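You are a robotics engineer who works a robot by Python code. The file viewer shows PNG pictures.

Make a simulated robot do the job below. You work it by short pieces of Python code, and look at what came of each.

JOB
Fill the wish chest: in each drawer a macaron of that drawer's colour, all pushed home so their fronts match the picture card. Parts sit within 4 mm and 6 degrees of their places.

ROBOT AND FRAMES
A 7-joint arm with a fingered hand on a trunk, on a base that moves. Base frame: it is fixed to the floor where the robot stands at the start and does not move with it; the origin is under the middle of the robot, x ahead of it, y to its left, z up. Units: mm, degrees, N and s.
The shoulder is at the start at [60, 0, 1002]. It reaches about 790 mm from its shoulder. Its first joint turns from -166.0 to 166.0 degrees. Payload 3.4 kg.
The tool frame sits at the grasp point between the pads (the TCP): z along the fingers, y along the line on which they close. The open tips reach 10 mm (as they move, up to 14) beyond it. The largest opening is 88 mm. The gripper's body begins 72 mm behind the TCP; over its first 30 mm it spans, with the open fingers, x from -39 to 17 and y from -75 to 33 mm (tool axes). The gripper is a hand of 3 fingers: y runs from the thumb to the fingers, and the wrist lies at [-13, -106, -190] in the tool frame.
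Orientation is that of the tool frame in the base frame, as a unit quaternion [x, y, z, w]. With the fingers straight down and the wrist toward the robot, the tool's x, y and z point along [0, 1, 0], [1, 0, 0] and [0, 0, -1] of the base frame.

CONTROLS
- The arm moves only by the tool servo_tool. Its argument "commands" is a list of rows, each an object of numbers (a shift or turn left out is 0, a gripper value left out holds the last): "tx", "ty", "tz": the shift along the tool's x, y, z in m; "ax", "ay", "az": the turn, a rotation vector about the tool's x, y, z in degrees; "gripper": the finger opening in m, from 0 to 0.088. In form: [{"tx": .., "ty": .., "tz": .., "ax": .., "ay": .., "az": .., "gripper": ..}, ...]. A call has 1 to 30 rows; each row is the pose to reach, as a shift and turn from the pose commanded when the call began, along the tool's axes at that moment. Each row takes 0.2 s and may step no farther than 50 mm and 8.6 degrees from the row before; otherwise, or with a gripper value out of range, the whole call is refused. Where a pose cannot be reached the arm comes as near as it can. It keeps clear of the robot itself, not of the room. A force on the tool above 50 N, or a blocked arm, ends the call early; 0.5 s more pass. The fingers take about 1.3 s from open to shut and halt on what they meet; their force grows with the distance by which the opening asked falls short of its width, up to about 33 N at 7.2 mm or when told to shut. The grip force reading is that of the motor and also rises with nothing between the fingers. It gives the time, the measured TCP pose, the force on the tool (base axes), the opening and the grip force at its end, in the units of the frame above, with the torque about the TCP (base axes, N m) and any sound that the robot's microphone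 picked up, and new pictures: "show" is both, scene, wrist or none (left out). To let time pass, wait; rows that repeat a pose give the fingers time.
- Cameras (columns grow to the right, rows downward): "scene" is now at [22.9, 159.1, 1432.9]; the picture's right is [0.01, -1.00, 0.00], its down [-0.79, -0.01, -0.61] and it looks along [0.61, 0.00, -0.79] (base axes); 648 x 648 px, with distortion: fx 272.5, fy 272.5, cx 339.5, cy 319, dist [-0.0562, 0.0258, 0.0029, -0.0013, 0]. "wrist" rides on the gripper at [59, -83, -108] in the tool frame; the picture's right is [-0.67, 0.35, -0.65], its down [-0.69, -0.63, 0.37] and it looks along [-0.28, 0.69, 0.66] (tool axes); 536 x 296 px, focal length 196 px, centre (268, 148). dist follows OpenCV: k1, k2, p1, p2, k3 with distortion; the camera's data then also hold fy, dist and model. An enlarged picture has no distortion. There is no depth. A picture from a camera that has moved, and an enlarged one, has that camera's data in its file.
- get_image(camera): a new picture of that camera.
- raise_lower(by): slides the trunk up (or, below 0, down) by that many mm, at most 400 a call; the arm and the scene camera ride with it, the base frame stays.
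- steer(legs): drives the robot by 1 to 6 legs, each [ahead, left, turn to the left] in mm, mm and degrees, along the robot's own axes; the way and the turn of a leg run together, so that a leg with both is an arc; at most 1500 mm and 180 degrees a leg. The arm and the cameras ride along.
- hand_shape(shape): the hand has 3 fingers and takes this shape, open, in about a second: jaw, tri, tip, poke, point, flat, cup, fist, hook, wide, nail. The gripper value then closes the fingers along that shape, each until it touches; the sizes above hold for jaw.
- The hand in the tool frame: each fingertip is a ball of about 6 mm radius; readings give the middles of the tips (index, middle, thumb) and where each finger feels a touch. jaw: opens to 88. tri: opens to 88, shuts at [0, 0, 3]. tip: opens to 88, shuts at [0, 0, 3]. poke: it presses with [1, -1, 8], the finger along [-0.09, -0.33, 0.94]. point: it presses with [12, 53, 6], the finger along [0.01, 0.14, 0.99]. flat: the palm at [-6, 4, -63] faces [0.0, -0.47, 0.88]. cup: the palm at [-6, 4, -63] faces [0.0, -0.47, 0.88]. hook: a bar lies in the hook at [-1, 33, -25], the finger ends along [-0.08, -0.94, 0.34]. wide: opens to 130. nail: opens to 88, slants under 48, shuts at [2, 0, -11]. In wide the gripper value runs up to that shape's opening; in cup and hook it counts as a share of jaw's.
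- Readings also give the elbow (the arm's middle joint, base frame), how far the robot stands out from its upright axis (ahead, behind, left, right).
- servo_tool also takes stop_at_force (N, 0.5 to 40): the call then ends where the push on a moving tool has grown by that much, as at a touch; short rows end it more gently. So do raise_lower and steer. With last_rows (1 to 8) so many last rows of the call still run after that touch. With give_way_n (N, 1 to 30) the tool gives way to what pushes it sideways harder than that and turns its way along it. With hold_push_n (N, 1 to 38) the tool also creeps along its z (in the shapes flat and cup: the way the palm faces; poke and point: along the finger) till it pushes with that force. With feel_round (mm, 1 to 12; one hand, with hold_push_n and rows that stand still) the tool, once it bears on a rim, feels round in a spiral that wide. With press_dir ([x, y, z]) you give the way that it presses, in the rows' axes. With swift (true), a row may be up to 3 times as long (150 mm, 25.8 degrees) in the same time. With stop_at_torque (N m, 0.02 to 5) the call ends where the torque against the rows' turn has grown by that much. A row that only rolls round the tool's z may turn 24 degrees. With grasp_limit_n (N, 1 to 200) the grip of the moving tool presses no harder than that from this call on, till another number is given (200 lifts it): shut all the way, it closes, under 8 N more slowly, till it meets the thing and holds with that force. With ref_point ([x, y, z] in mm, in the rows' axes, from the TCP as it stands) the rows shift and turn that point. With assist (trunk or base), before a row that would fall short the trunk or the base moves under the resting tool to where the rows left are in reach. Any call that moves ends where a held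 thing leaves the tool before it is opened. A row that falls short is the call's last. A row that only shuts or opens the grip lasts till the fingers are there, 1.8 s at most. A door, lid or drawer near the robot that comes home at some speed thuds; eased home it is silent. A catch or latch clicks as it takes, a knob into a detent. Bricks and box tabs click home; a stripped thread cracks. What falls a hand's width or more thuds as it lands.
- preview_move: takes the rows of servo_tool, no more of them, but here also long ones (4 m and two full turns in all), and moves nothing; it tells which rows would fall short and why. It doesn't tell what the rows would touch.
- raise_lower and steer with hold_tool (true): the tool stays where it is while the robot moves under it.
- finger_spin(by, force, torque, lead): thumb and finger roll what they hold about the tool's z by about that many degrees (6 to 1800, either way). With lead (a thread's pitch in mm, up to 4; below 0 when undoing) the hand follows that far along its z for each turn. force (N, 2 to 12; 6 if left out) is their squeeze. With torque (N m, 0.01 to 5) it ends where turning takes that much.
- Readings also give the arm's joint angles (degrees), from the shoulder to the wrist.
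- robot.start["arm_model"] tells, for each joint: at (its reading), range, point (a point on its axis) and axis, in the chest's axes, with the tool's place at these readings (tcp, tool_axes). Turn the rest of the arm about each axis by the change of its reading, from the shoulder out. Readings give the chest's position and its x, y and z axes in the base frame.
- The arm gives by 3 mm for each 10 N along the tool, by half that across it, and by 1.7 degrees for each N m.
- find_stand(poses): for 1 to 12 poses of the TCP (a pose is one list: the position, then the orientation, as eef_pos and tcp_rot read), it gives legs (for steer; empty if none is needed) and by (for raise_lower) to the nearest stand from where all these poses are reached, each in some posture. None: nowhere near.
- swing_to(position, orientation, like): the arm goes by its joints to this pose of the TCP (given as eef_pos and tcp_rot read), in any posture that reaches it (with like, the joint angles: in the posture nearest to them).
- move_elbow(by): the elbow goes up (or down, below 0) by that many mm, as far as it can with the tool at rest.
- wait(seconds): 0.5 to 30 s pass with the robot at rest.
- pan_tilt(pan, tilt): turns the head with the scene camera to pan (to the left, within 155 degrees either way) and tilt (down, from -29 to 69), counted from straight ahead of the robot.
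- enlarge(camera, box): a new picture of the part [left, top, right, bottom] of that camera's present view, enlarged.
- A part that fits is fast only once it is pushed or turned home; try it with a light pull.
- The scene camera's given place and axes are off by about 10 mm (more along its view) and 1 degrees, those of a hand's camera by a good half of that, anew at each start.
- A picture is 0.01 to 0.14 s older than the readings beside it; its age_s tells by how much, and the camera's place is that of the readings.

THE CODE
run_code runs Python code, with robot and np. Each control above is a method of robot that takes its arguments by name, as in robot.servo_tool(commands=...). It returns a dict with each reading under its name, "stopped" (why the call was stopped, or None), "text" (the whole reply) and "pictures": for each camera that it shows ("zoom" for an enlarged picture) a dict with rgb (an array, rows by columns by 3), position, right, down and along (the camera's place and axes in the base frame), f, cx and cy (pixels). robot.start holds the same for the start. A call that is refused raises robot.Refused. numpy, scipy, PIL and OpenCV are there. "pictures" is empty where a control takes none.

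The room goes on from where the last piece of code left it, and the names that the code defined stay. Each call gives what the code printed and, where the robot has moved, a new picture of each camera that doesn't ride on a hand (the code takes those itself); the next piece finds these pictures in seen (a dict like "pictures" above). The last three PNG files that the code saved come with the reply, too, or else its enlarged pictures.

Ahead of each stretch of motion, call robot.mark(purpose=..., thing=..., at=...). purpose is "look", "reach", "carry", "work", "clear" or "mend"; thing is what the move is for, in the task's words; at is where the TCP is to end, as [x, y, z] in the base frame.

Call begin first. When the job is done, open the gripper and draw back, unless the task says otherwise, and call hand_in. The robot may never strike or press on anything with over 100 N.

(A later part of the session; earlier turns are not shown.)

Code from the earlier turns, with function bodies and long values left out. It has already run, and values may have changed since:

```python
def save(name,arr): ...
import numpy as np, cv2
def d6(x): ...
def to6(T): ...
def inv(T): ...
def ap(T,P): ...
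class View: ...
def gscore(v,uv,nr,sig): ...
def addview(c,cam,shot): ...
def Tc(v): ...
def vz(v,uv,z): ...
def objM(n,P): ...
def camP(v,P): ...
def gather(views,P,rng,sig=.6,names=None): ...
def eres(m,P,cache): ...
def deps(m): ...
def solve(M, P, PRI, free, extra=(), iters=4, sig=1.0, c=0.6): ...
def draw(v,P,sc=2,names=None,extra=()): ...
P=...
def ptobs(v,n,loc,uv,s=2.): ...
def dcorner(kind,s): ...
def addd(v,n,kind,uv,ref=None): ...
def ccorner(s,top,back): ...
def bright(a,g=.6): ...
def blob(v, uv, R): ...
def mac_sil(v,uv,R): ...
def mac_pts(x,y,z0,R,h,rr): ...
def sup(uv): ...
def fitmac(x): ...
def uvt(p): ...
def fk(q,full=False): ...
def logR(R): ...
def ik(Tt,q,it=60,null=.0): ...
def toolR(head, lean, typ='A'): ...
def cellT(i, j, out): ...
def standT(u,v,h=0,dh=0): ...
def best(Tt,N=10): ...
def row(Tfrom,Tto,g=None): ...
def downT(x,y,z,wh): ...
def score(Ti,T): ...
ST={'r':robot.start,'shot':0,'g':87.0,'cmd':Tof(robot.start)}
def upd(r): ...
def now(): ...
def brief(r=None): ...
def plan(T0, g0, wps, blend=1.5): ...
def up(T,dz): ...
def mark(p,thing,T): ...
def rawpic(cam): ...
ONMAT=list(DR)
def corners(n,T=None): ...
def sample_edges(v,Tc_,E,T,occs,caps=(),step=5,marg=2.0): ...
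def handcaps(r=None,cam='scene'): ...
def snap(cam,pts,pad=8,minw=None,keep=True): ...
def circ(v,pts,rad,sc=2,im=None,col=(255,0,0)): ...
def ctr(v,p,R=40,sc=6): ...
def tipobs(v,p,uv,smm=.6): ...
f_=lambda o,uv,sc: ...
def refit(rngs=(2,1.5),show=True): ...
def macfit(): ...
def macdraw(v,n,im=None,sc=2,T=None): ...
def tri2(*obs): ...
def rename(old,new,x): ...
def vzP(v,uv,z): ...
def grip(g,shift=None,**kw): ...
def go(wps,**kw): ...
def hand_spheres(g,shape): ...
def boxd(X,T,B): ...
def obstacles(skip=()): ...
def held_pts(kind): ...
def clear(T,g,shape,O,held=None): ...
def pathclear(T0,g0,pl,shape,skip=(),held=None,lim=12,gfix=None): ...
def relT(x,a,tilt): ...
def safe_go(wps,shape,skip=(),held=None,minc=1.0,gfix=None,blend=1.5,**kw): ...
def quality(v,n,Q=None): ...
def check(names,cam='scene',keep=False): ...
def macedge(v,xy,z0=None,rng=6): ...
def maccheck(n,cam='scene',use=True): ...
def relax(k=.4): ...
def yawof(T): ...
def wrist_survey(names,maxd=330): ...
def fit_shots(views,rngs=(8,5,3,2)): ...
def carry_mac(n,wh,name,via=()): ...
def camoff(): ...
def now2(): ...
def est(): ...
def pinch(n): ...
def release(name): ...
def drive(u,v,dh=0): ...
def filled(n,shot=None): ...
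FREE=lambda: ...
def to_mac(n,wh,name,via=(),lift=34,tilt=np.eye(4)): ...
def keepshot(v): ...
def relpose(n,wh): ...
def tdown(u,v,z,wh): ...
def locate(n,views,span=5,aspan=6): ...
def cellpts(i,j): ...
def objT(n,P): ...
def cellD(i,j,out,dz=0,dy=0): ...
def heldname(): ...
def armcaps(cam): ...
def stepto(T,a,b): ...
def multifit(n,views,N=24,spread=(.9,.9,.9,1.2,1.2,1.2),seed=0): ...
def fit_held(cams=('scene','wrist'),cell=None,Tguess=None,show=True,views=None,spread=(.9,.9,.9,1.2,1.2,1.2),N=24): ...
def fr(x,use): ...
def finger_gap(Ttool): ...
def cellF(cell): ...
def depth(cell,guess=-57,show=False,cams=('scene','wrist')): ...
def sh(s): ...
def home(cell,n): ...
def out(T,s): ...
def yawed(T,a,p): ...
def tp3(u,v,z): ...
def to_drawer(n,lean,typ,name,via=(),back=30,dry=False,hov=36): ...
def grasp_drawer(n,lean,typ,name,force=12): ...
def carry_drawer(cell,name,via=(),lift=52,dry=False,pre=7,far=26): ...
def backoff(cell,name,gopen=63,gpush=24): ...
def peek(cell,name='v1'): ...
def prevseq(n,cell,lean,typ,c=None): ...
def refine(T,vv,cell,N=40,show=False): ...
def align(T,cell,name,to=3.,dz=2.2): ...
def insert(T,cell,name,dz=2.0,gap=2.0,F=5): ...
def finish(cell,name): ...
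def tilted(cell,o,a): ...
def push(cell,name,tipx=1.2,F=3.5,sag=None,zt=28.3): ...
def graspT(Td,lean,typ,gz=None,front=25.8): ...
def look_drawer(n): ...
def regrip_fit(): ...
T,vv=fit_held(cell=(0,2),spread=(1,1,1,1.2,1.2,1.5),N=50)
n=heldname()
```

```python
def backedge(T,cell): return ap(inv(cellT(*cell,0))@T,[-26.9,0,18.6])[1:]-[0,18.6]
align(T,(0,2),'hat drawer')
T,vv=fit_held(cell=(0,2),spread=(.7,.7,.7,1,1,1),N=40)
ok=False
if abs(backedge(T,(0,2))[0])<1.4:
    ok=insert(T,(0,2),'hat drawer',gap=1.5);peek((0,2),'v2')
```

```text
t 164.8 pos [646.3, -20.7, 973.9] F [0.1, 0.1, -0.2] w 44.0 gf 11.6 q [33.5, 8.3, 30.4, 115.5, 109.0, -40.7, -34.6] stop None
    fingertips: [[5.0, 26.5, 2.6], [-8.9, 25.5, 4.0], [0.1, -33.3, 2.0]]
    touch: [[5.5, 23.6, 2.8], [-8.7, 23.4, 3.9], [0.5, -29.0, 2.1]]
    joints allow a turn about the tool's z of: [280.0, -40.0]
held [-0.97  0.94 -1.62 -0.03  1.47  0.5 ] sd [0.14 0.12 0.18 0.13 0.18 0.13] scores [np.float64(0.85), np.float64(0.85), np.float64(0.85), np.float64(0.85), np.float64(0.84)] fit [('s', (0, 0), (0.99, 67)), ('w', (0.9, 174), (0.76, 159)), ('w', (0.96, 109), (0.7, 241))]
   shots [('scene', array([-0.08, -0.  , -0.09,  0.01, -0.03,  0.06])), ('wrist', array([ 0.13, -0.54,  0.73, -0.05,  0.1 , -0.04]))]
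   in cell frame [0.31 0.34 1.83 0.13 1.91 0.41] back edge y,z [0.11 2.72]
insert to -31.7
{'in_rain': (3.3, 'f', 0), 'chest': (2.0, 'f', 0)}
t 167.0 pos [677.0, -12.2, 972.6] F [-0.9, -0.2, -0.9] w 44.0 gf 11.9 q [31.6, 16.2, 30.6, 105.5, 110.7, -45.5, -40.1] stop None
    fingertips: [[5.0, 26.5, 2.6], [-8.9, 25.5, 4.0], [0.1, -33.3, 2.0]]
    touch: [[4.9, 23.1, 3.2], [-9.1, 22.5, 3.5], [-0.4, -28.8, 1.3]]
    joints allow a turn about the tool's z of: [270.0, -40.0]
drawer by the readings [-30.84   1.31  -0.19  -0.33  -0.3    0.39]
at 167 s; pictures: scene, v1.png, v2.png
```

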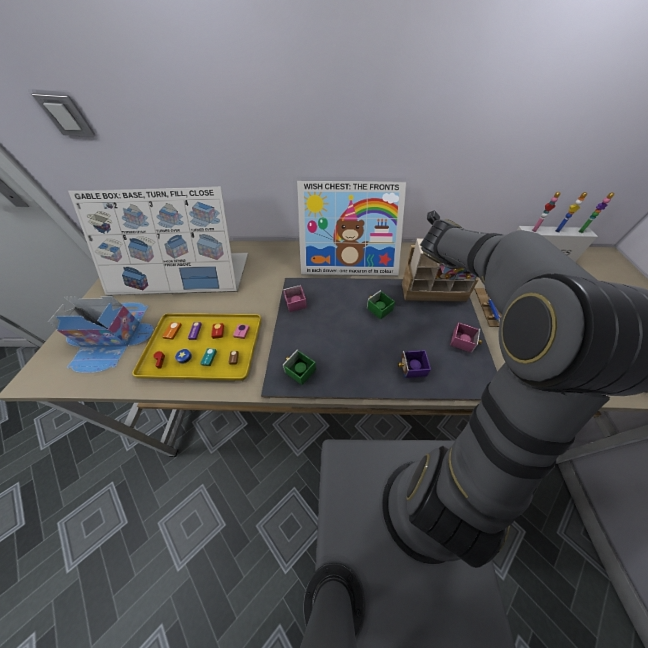

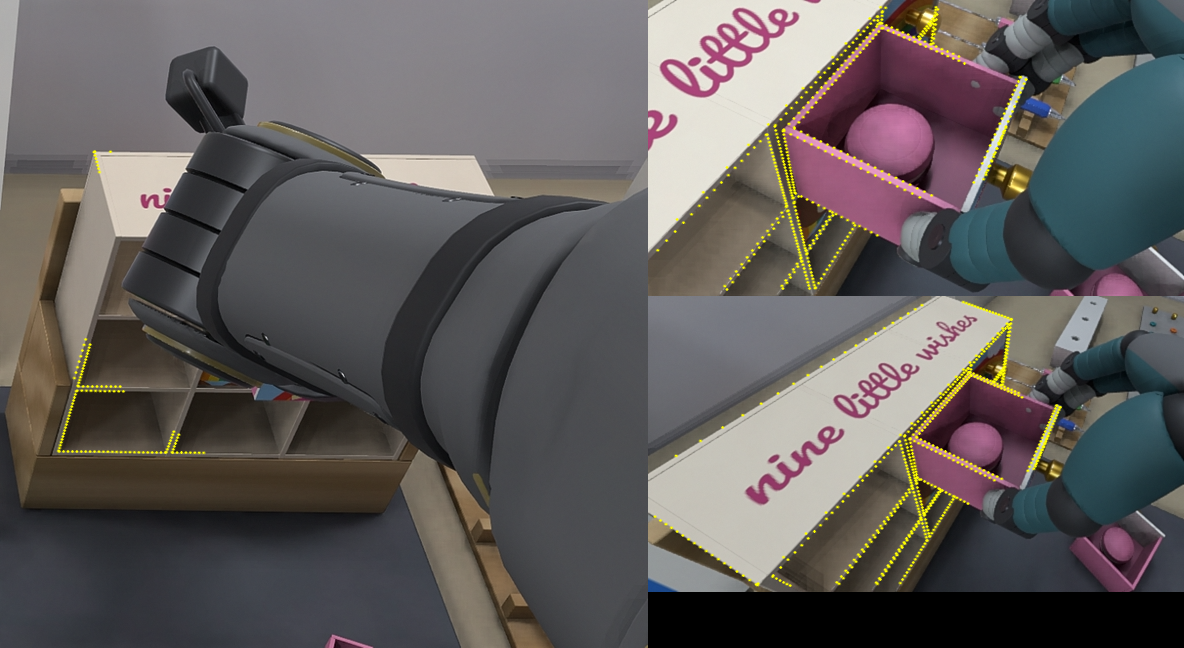

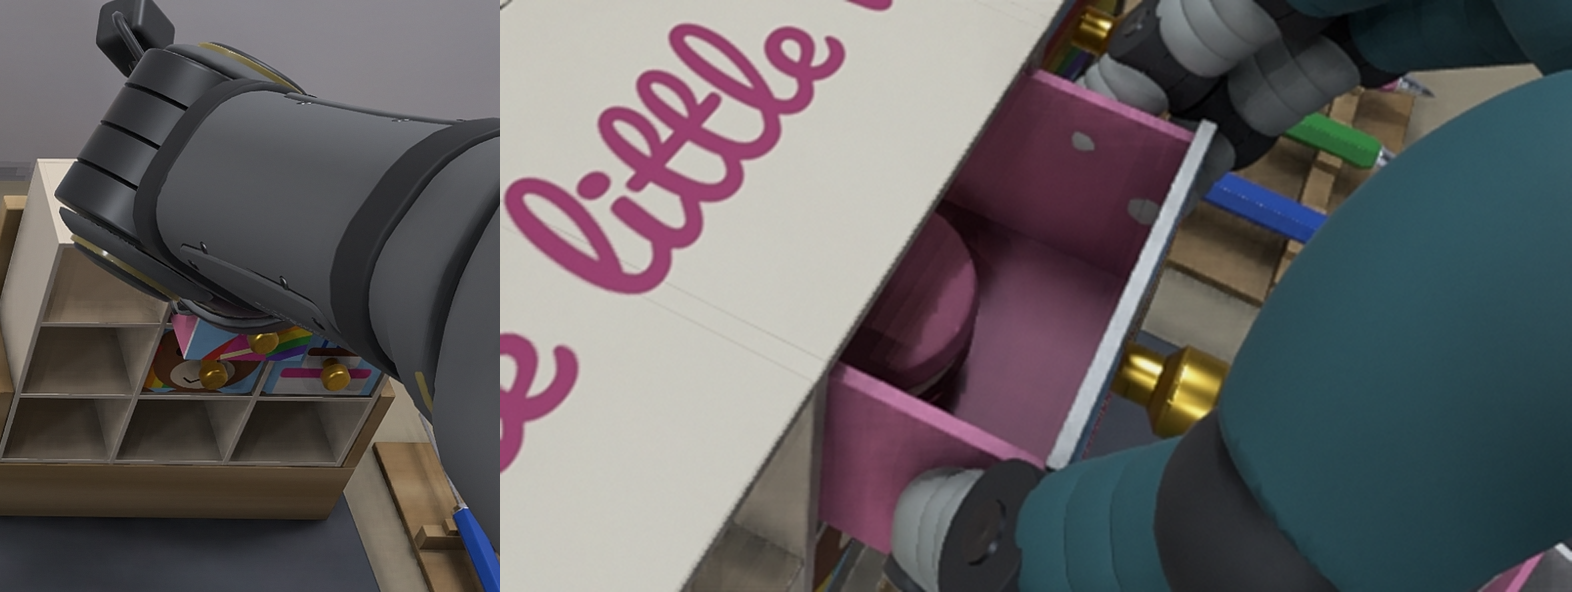

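```python
def backoff(cell,name,gopen=63,gpush=24):
    c=ST['cmd'];e=est();F=inv(cellF(cell));front=ap(F@e@ST['G'],[29,0,20])[0];tx=ap(F@e,ST['r']['fingertips'])[:,0].min();d=front+10.5-tx
    X=to6(F@e);dy=-X[1]*.7;print('front',round(front,1),'tip',round(tx,1),'back by',round(d,1),'dy',round(dy,1))
    ay=objT('chest',P)[:3,1]
    def sh(s,y=0): T=out(c,s);T[:3,3]+=ay*y;return T
    pl=[(c,gopen),(sh(d*.25,dy*.5),gopen),(sh(d*.65,dy*.7),gopen),(sh(d*.92,dy),gopen),(sh(d,dy),gopen-6),(sh(d,dy),gpush)]
    cl=pathclear(c,52,pl,'jaw');print(cl);assert all(v[0]>-1 for v in cl.values())
    mark('work',name,sh(d,dy));upd(robot.servo_tool(commands=[row(c,T,g) for T,g in pl]));ST['g']=gpush;ST['cmd']=sh(d,dy);brief()
    print('tips in cell frame',ap(F@est(),ST['r']['fingertips']).ravel())
def finish(cell,name):
    o=to6(inv(cellT(*cell,0))@est()@ST['G'])[0]
    backoff(cell,name)
    for a in (0,9.3):
        T,vv=fit_held(cell=cell,Tguess=tilted(cell,o,a),spread=(1.2,.5,.5,.4,1.2,.8),show=True)
        X=to6(inv(cellT(*cell,0))@T);q=max(quality(v,heldname())[0] for v in vv if v.cam=='wrist')
        if X[0]<-23 and q>.72:
            push(cell,name,sag=(X[0]+55.9 if X[4]>5 else None),zt=28.3 if ST['typ']=='A' else 26.5);peek(cell,'v2');return True
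if ok: finish((0,2),'hat drawer')
```

```text
front 25.0 tip 9.2 back by 26.3 dy -2.0
{'in_rain': (3.2, 'f', 0), 'chest': (2.8, 'f', 0)}
t 170.6 pos [652.4, -19.2, 973.3] F [-0.3, -0.4, 0.4] w 23.8 gf 0.1 q [33.0, 10.5, 30.5, 112.1, 112.1, -42.8, -39.2] stop None
    fingertips: [[4.8, 15.7, 3.1], [-8.9, 17.9, 2.8], [0.5, -15.8, 1.8]]
    joints allow a turn about the tool's z of: [280.0, -40.0]
tips in cell frame [ 35.1   16.84  30.67  46.56  19.69  23.38  40.77 -14.41  28.72]
held [ 0.51 -0.58  0.27 -0.22  1.44  0.07] sd [0.17 0.45 0.46 0.31 0.17 0.16] scores [np.float64(0.64), np.float64(0.64), np.float64(0.63), np.float64(0.63), np.float64(0.55)] fit [('s', (0, 0), (0.97, 97)), ('w', (0.64, 135), (0.61, 140)), ('w', (0.7, 79), (0.55, 237))]
   shots [('scene', array([-0.15, -0.02, -0.11, -0.02, -0.02, -0.02])), ('wrist', array([ 0.32,  0.86, -0.6 , -0.01, -0.06,  0.07]))]
   in cell frame [-30.34  -0.58   0.27  -0.22   1.44   0.07] back edge y,z [-0.54  0.94]
held [ 0.22  0.3  -1.7  -0.53  0.55  2.3 ] sd [0.16 0.58 0.63 0.39 0.25 0.21] scores [np.float64(0.45), np.float64(0.44), np.float64(0.44), np.float64(0.43), np.float64(0.43)] fit [('s', (0, 0), (0.96, 97)), ('w', (0.39, 113), (0.57, 150)), ('w', (0.51, 67), (0.54, 243))]
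   shots [('scene', array([-0.17, -0.07, -0.15, -0.01, -0.02,  0.01])), ('wrist', array([ 0.24,  0.74, -0.69, -0.04, -0.01,  0.06]))]
   in cell frame [-30.85   0.3   -1.08  -0.35   9.85   2.34] back edge y,z [-0.6   3.25]
at 171 s; pictures: scene, v1.png
```

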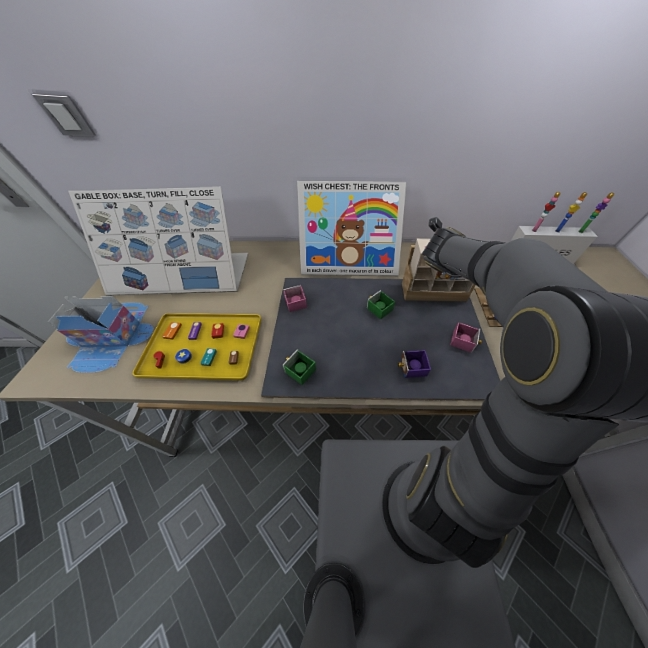

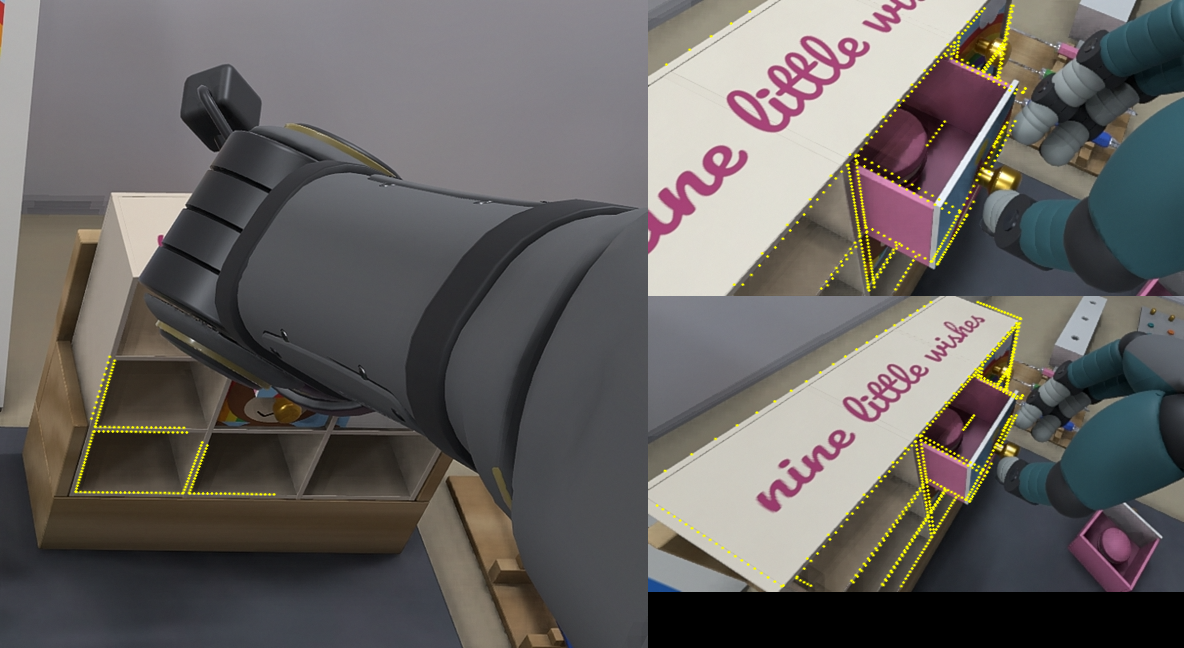

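```python
def finish(cell,name):
    o=to6(inv(cellT(*cell,0))@est()@ST['G'])[0]
    backoff(cell,name);res=[]
    for a in (9.3,0):
        T,vv=fit_held(cell=cell,Tguess=tilted(cell,o,a),spread=(1.2,.5,.5,.4,1.2,.8),show=True)
        res.append((max(quality(v,heldname())[0] for v in vv if v.cam=='wrist'),to6(inv(cellT(*cell,0))@T)))
    q,X=max(res,key=lambda r:r[0])
    if X[0]<-23 and q>.6:
        push(cell,name,sag=(X[0]+55.9 if X[4]>5 else None),zt=28.3 if ST['typ']=='A' else 26.5);peek(cell,'v2');return True
push((0,2),'hat drawer',zt=26.5);peek((0,2),'v1')
```

```text
{'in_rain': (6.0, 'f', 0), 'chest': (3.1, 'f', 0)}
t 173.6 pos [683.0, -6.6, 970.4] F [-3.5, -1.0, 0.0] w 23.9 gf 0.1 q [30.3, 17.9, 30.3, 104.0, 109.9, -46.6, -39.2] stop stopped in row 11: the force on the tool changed by as much as was asked; the commanded pose now lies on the row's line, as far along as the tool got
    fingertips: [[5.1, 17.2, 4.4], [-8.9, 17.9, 2.8], [0.4, -18.9, 1.8]]
    touch: [[8.0, 17.9, 10.1], -, -]
    joints allow a turn about the tool's z of: [270.0, -50.0]
    stopped in row 11: the force on the tool changed by as much as was asked; the commanded pose now lies on the row's line, as far along as the tool got
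tips in cell frame [  1.91  15.37  26.54  14.42  16.73  20.17   8.77 -20.45  25.36] push 3.6397281693814296
at 174 s; pictures: scene, v1.png
```

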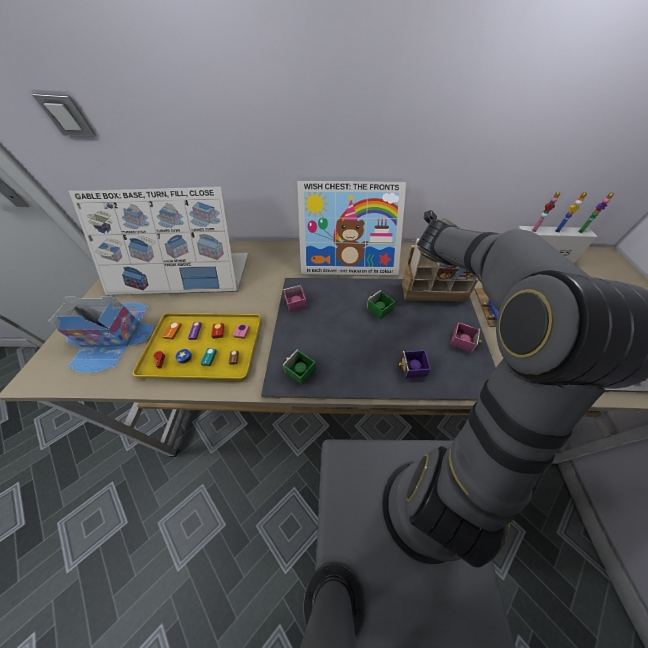

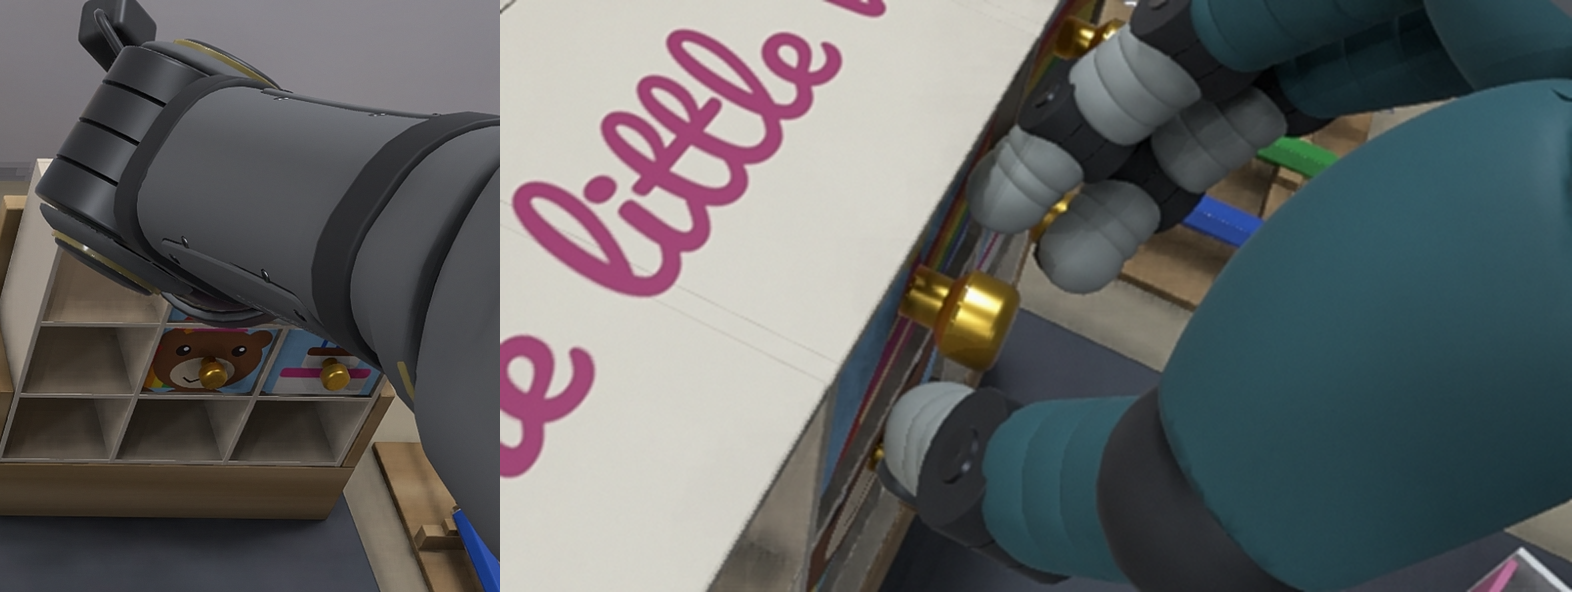

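```python
home((0,2),'hat')
prevseq('belly+',(0,0),38,'B');prevseq('star+',(1,0),38,'B');prevseq('greenB+',(-1,0),32,'A')
for n in ['belly+','greenB+']:
    vs=snap('scene',corners(n),keep=False);keepshot(vs);locate(n,[vs],span=3.75);P['d_'+n]+=[.4,.5,0]
to_drawer('belly+',38,'B','belly drawer',dry=True)
Ob=obstacles()
for cell in [(0,0),(1,0)]:
    for o in (-32,-41): print(cell,o,{a:(round(float(b[0]),1),str(b[1])) for a,b in clear(graspT(cellD(*cell,o,2),38,'B'),52 if o>-35 else 24,'jaw',Ob).items() if b[0]<20})
X,R,K=hand_spheres(24,'jaw');Tt=graspT(cellD(0,0,-39,2),38,'B')
print('camera to chest',(boxd(ap(Tt,X[K=='c']),*Ob['chest'])-R[K=='c']).min())
```

```text
belly+ 38 B every row is in reach
fingertips at the last pose, as now bent (base frame): [[696.0, -22.0, 881.0], [685.0, -27.0, 873.0], [681.0, 11.0, 880.0]]
star+ 38 B every row is in reach
fingertips at the last pose, as now bent (base frame): [[713.0, -77.0, 881.0], [702.0, -81.0, 873.0], [697.0, -44.0, 880.0]]
greenB+ 32 A every row is in reach
fingertips at the last pose, as now bent (base frame): [[660.0, 62.0, 873.0], [670.0, 66.0, 882.0], [673.0, 28.0, 878.0]]
belly+ moved [-0.33 -0.46  0.01] [(0.98, 188)]
greenB+ moved [-0.48 -0.47  0.22] [(0.98, 163)]
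16 rows {'belly+': (14.9, 'f', 12)}
16 rows; every row is in reach
fingertips at the last pose, as now bent (base frame): [[427.0, 33.0, 873.0], [422.0, 43.0, 865.0], [458.0, 51.0, 871.0]]
(0, 0) -32 {'in_cake': (10.8, 'f'), 'in_face': (13.2, 'f'), 'chest': (3.2, 'f')}
(0, 0) -41 {'in_cake': (3.9, 'f'), 'in_face': (3.7, 'f'), 'chest': (-1.3, 'f')}
(1, 0) -32 {'in_cake': (13.2, 'f'), 'in_face': (12.4, 'f'), 'chest': (1.5, 'f')}
(1, 0) -41 {'in_cake': (3.7, 'f'), 'in_face': (9.3, 'f'), 'in_hat': (18.4, 'c'), 'chest': (-1.9, 'f')}
camera to chest 14.666092883165746
at 174 s; pictures: scene, 475_zoom.png, 476_zoom.png
```

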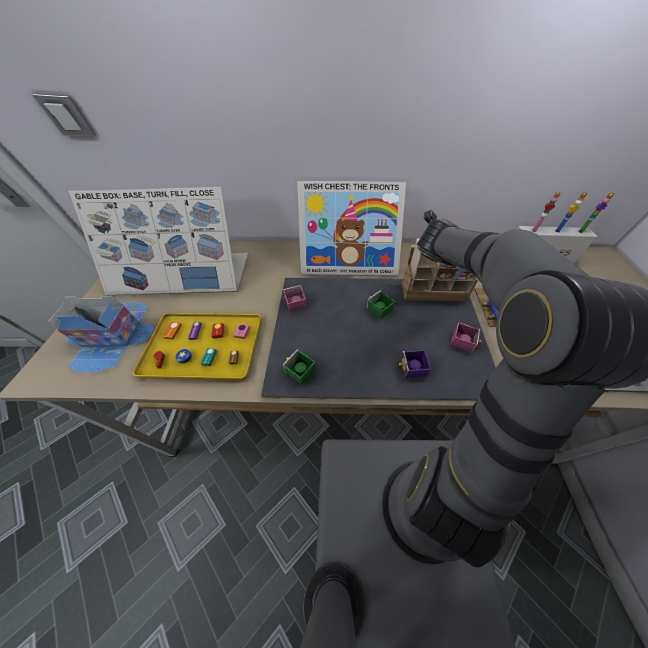

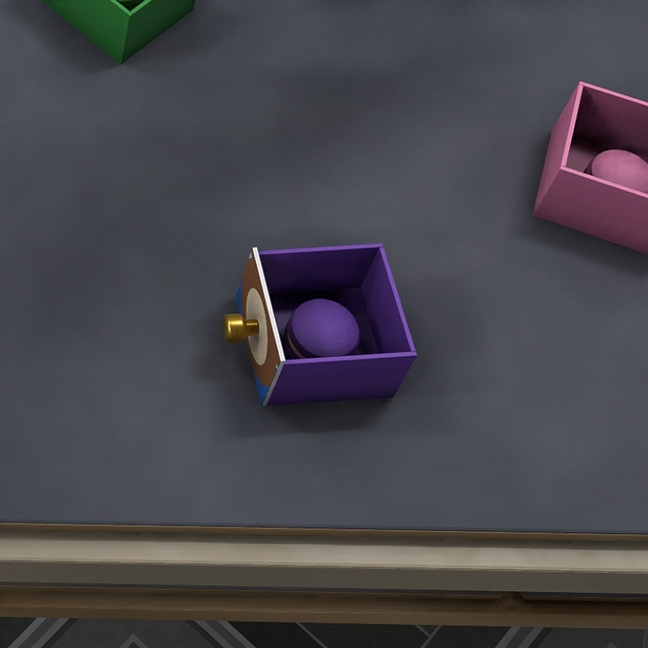

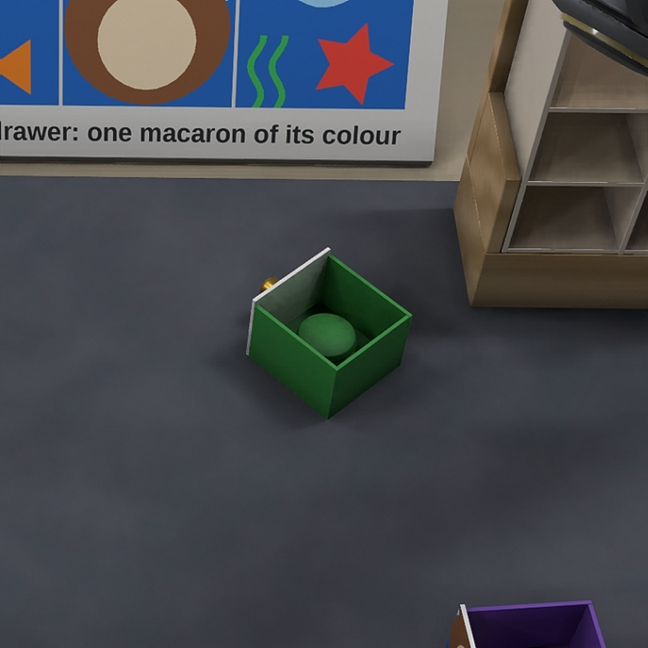

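```python
to_drawer('belly+',40,'B','belly drawer');print('elbow',ST['r']['elbow'])
look_drawer('belly+')
```

```text
16 rows {'belly+': (14.8, 'f', 12)}
16 rows; err [ 0.67  0.58  0.32  0.1  -0.13  0.18]  vs tracked [-0.01 -0.83 -0.43  0.23 -0.05 -0.03]
t 177.4 pos [439.8, 47.2, 873.0] F [-1.5, -0.4, 0.8] w 70.1 gf 0.1 q [5.6, 34.7, 29.2, 104.0, 149.1, -98.6, 46.4] stop None
    fingertips: [[5.0, 41.5, 3.8], [-8.8, 40.8, 3.4], [0.3, -41.9, 2.3]]
    joints allow a turn about the tool's z of: [90.0, -140.0]
elbow [324.6, 19.4, 1200.3]
belly+ moved [ 1.89  0.13 -0.08] [(0.44, 181)]
at 177 s; pictures: scene, v1.png
```

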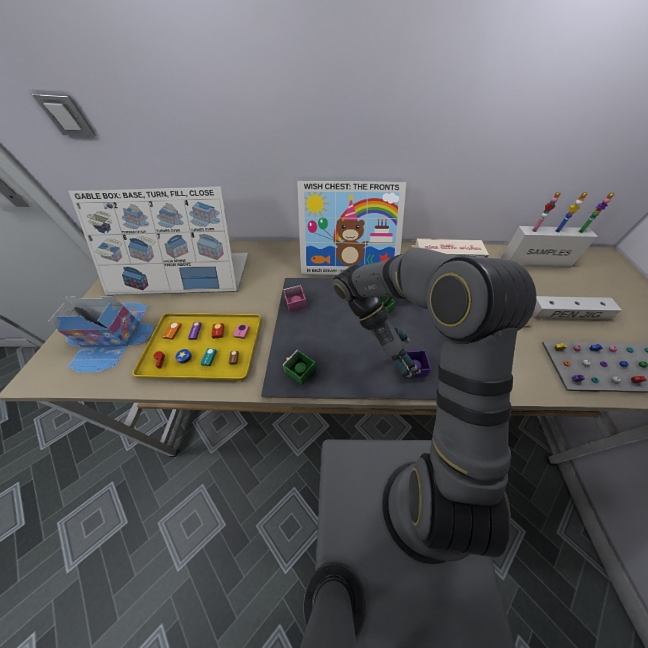

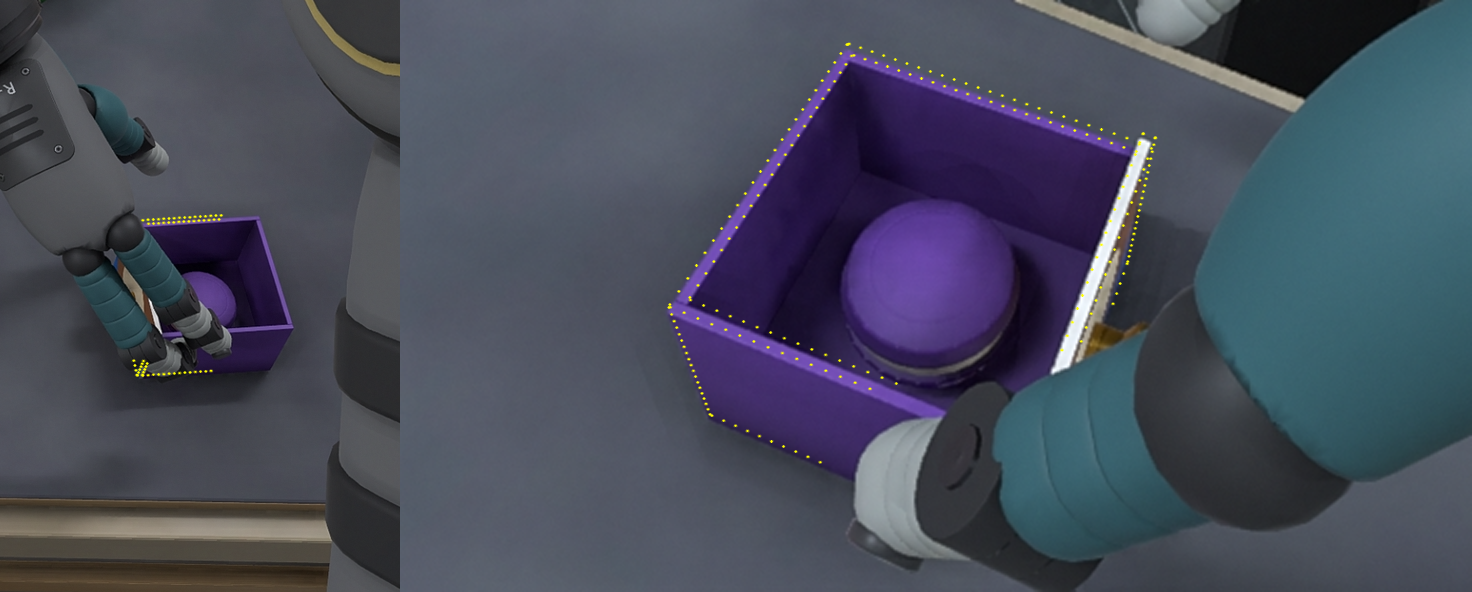

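```python
def look6(n):
    Td=objT(n,P);keep=list(ONMAT);ONMAT.remove(n)
    try: T,vv=fit_held(cams=('wrist',),Tguess=Td,spread=(1.3,1.3,1.5,.3,.3,1),N=40,show=False)
    finally: ONMAT[:]=keep
    v=vv[0];h=heldname();pri={'d_'+h:(np.zeros(6),[5,5,5,.1,.1,2])}
    P[('shot','wrist',ST['shot'])]*=0
    for rng in (2.5,2): solve(gather([v],P,rng,names=[h]),P,pri,['d_'+h],iters=2)
    q=quality(v,h);print('seen at',P['d_'+h],q);save('v1',draw(v,P,2,names=[h]));return P['d_'+h].copy(),q[0]
P['d_belly+']-=np.array([1.89,.13,-.08])/2
x6,q=look6('belly+');print(to6(inv(now())@now2()))
```

```text
held [-0.76 -1.03 -1.65  0.09 -0.01 -0.01] sd [0.8  0.78 0.66 0.2  0.24 0.19] scores [np.float64(0.94), np.float64(0.94), np.float64(0.94), np.float64(0.75), np.float64(0.69)] fit [('w', (0.98, 178), (0, 0))]
   shots [('wrist', array([ 0.02, -0.02, -0.01,  0.  ,  0.  , -0.  ]))]
seen at [-0.78 -1.09 -1.67  0.03 -0.    0.  ] (0.98, 178)
[-0.76  0.23  2.26 -0.19 -0.03  0.08]
at 177 s; pictures: v1.png
```

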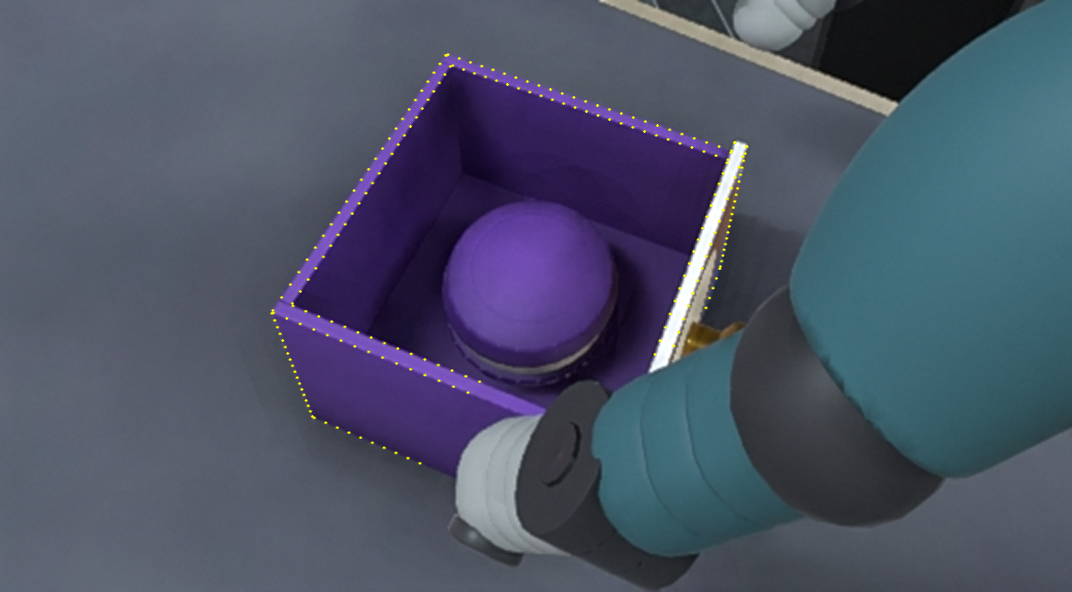

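```python
def est():
    a=now();return a@d6(to6(inv(a)@now2())*.25)
import inspect
_solve=solve
def solve(M,P,PRI_,free,extra=(),**kw):
    PRI_={k:((v[0],[1.1,1.1,1.1,.18,.18,.18]) if isinstance(k,tuple) and k[1]=='wrist' else v) for k,v in PRI_.items()}
    return _solve(M,P,PRI_,free,extra,**kw)
grasp_drawer('belly+',40,'B','belly drawer');regrip_fit();relax(.6)
carry_drawer((0,0),'belly drawer',pre=6,lift=56);print('elbow',ST['r']['elbow'])
T,vv=fit_held(cell=(0,0),spread=(1,1,1,1.2,1.2,1.5),N=50)
```

```text
{'belly+': (5.4, 'f', 3), 'table': (11.5, 'f', 3)}
err [ 1.53 -0.51  0.21  0.03  0.11 -0.04]
t 180.1 pos [440.1, 45.6, 837.5] F [0.0, -0.4, -0.3] w 45.6 gf 12.1 q [4.5, 40.0, 27.7, 103.8, 147.4, -94.6, 48.8] stop None
    mean force: [-0.14, 0.0, -0.18]
    fingertips: [[5.2, 28.7, 3.3], [-8.6, 28.6, 2.4], [-0.3, -31.0, 2.9]]
    touch: [[5.2, 24.8, 4.0], [-8.8, 25.1, 3.5], [0.1, -27.4, 2.8]]
    joints allow a turn about the tool's z of: [110.0, -140.0]
held [ 0.09  1.27 -1.41 -0.58  1.31  0.04] sd [1.2  1.17 1.12 0.22 0.28 0.22] scores [np.float64(0.83), np.float64(0.83), np.float64(0.82), np.float64(0.82), np.float64(0.82)] fit [('w', (0.89, 168), (0, 0))]
   shots [('wrist', array([-0.02, -0.01, -0.09, -0.  , -0.  , -0.  ]))]
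drawer in tool [ 0.34  0.2   1.12  0.59 -1.24  0.01] (0.89, 168)
18 rows {'in_cake': (10.6, 'o', 17), 'in_face': (9.5, 'o', 17), 'chest': (6.0, 'o', 17)}
18 rows; err [-1.41 -0.43 -0.29 -0.14  0.14 -0.27]  vs tracked [-1.33  0.   -0.7  -0.24 -0.18  0.15]
t 184.1 pos [638.7, -20.7, 883.0] F [-0.1, -0.4, -1.4] w 45.3 gf 11.9 q [26.1, 19.4, 23.8, 122.7, 83.9, -41.6, -2.1] stop None
    fingertips: [[4.0, 27.9, 4.2], [-9.6, 28.4, 2.7], [-0.3, -31.0, 2.9]]
    touch: [[5.1, 25.3, 3.6], [-9.4, 25.0, 2.4], [-0.3, -27.5, 2.5]]
    joints allow a turn about the tool's z of: [270.0, -360.0]
elbow [271.8, -36.1, 1237.2]
held [ 0.18 -0.37 -1.51 -0.07 -2.28  0.27] sd [0.19 0.16 0.19 0.13 0.25 0.17] scores [np.float64(0.69), np.float64(0.67), np.float64(0.67), np.float64(0.64), np.float64(0.62)] fit [('s', (0, 0), (0.78, 98)), ('w', (0.77, 176), (0.75, 146)), ('w', (0.71, 70), (0.78, 304))]
   shots [('scene', array([-0.04,  0.09, -0.05,  0.04, -0.04,  0.07])), ('wrist', array([-0.11, -0.56, -0.26,  0.09,  0.17, -0.02]))]
   in cell frame [ 8.06 -0.39 -0.03  0.04 -2.45 -0.02] back edge y,z [-0.39 -1.2 ]
at 184 s; pictures: scene, v1.png
```

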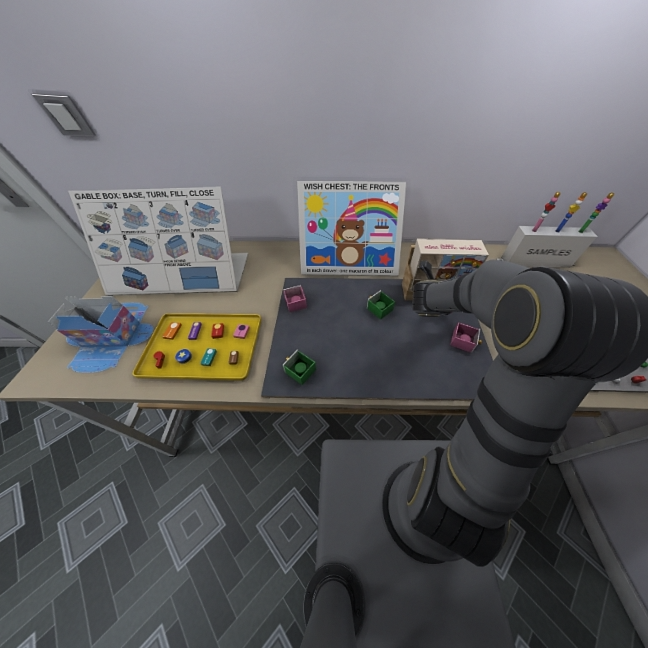

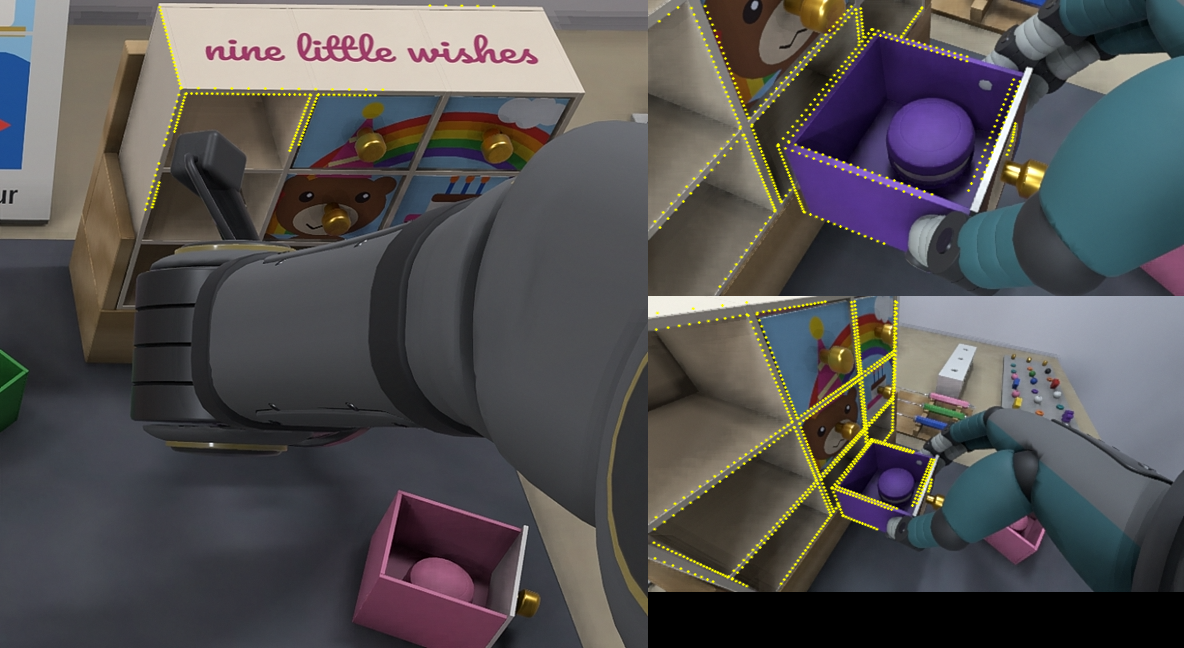

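```python
T,vv=fit_held(cell=(0,0),Tguess=T,views=vv,spread=(1,1,1.3,1,1.8,1),N=150,show=False)
n=heldname();save('v1',draw(vv[1],P,4,names=['chest',n])[0:1184,200:1800])
```

```text
held [ 1.87  0.11 -0.11  0.03  0.35  0.08] sd [0.18 0.15 0.18 0.13 0.22 0.15] scores [np.float64(0.83), np.float64(0.83), np.float64(0.83), np.float64(0.83), np.float64(0.83)] fit [('s', (0, 0), (0.78, 98)), ('w', (0.86, 169), (0.75, 149)), ('w', (0.94, 68), (0.78, 304))]
   shots [('scene', array([-0.04,  0.09, -0.05,  0.04, -0.04,  0.07])), ('wrist', array([-0.14, -0.56, -0.26,  0.1 ,  0.19, -0.03]))]
   in cell frame [ 9.94 -0.28 -0.06  0.07 -2.1   0.06] back edge y,z [-0.33 -1.06]
at 184 s; pictures: v1.png
```

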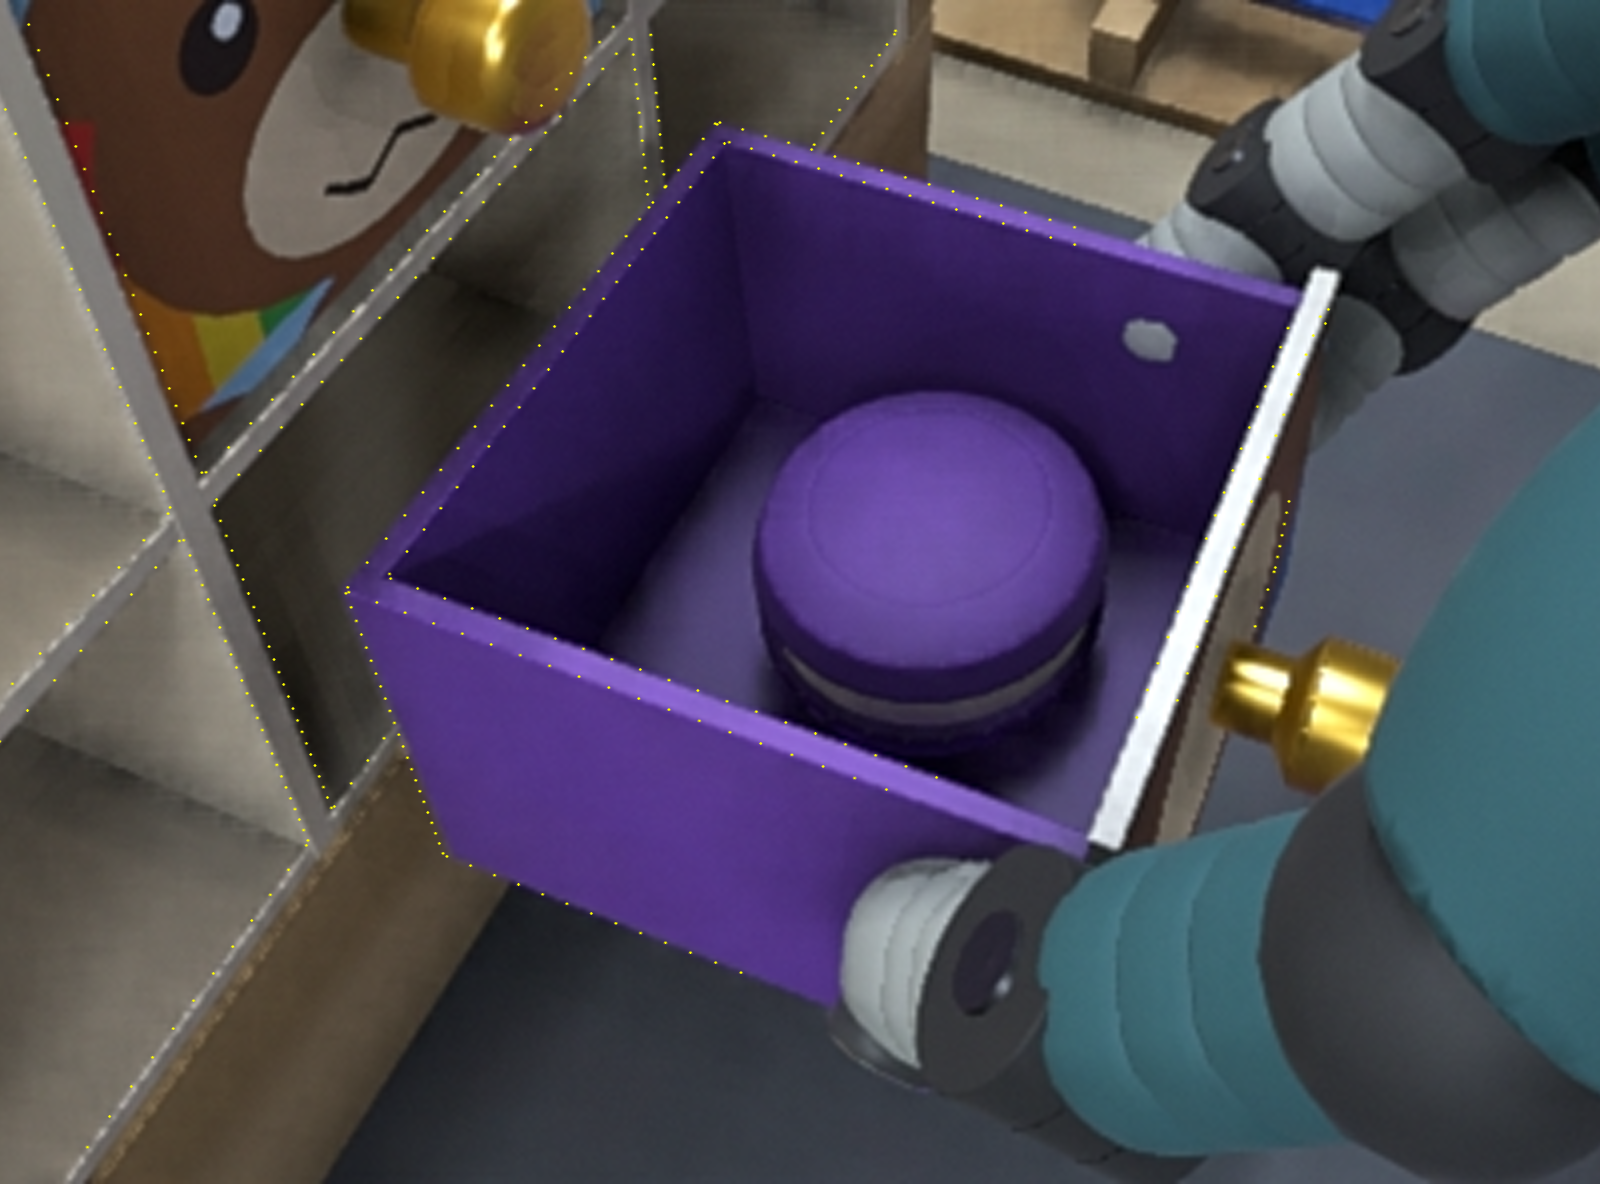

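```python
def measure(cell):
    T,vv=fit_held(cell=cell,spread=(1.2,1.1,1.2,1.2,1.5,1.5),N=70,show=False)
    return fit_held(cell=cell,Tguess=T,views=vv,spread=(1,.9,1.1,1,1.4,1),N=90,show=True)
ok=insert(T,(0,0),'belly drawer',gap=1.5);peek((0,0),'v2')
w=rawpic('wrist');save('v1',cv2.resize(w['rgb'],None,fx=2,fy=2,interpolation=cv2.INTER_CUBIC))
X,R,K=hand_spheres(24,'jaw');print('camera to chest',(boxd(ap(est(),X[K=='c']),*obstacles()['chest'])-R[K=='c']).min())
```

```text
insert to -32.7
{'in_cake': (8.7, 'f', 0), 'in_face': (10.4, 'f', 0), 'chest': (1.8, 'f', 0)}
t 186.7 pos [679.5, -8.4, 882.6] F [-0.2, -0.3, -0.6] w 45.3 gf 12.1 q [24.3, 26.3, 23.2, 113.2, 83.9, -42.7, -3.7] stop None
    fingertips: [[4.0, 27.9, 4.2], [-9.6, 28.4, 2.7], [-1.5, -31.4, 3.8]]
    touch: [[4.9, 25.5, 3.7], [-9.5, 24.8, 3.1], [-1.2, -27.3, 3.3]]
    joints allow a turn about the tool's z of: [270.0, -360.0]
drawer by the readings [-33.78  -0.58   1.06  -0.32  -0.07   0.01]
camera to chest 22.260772125365897
at 187 s; pictures: scene, v2.png, v1.png
```

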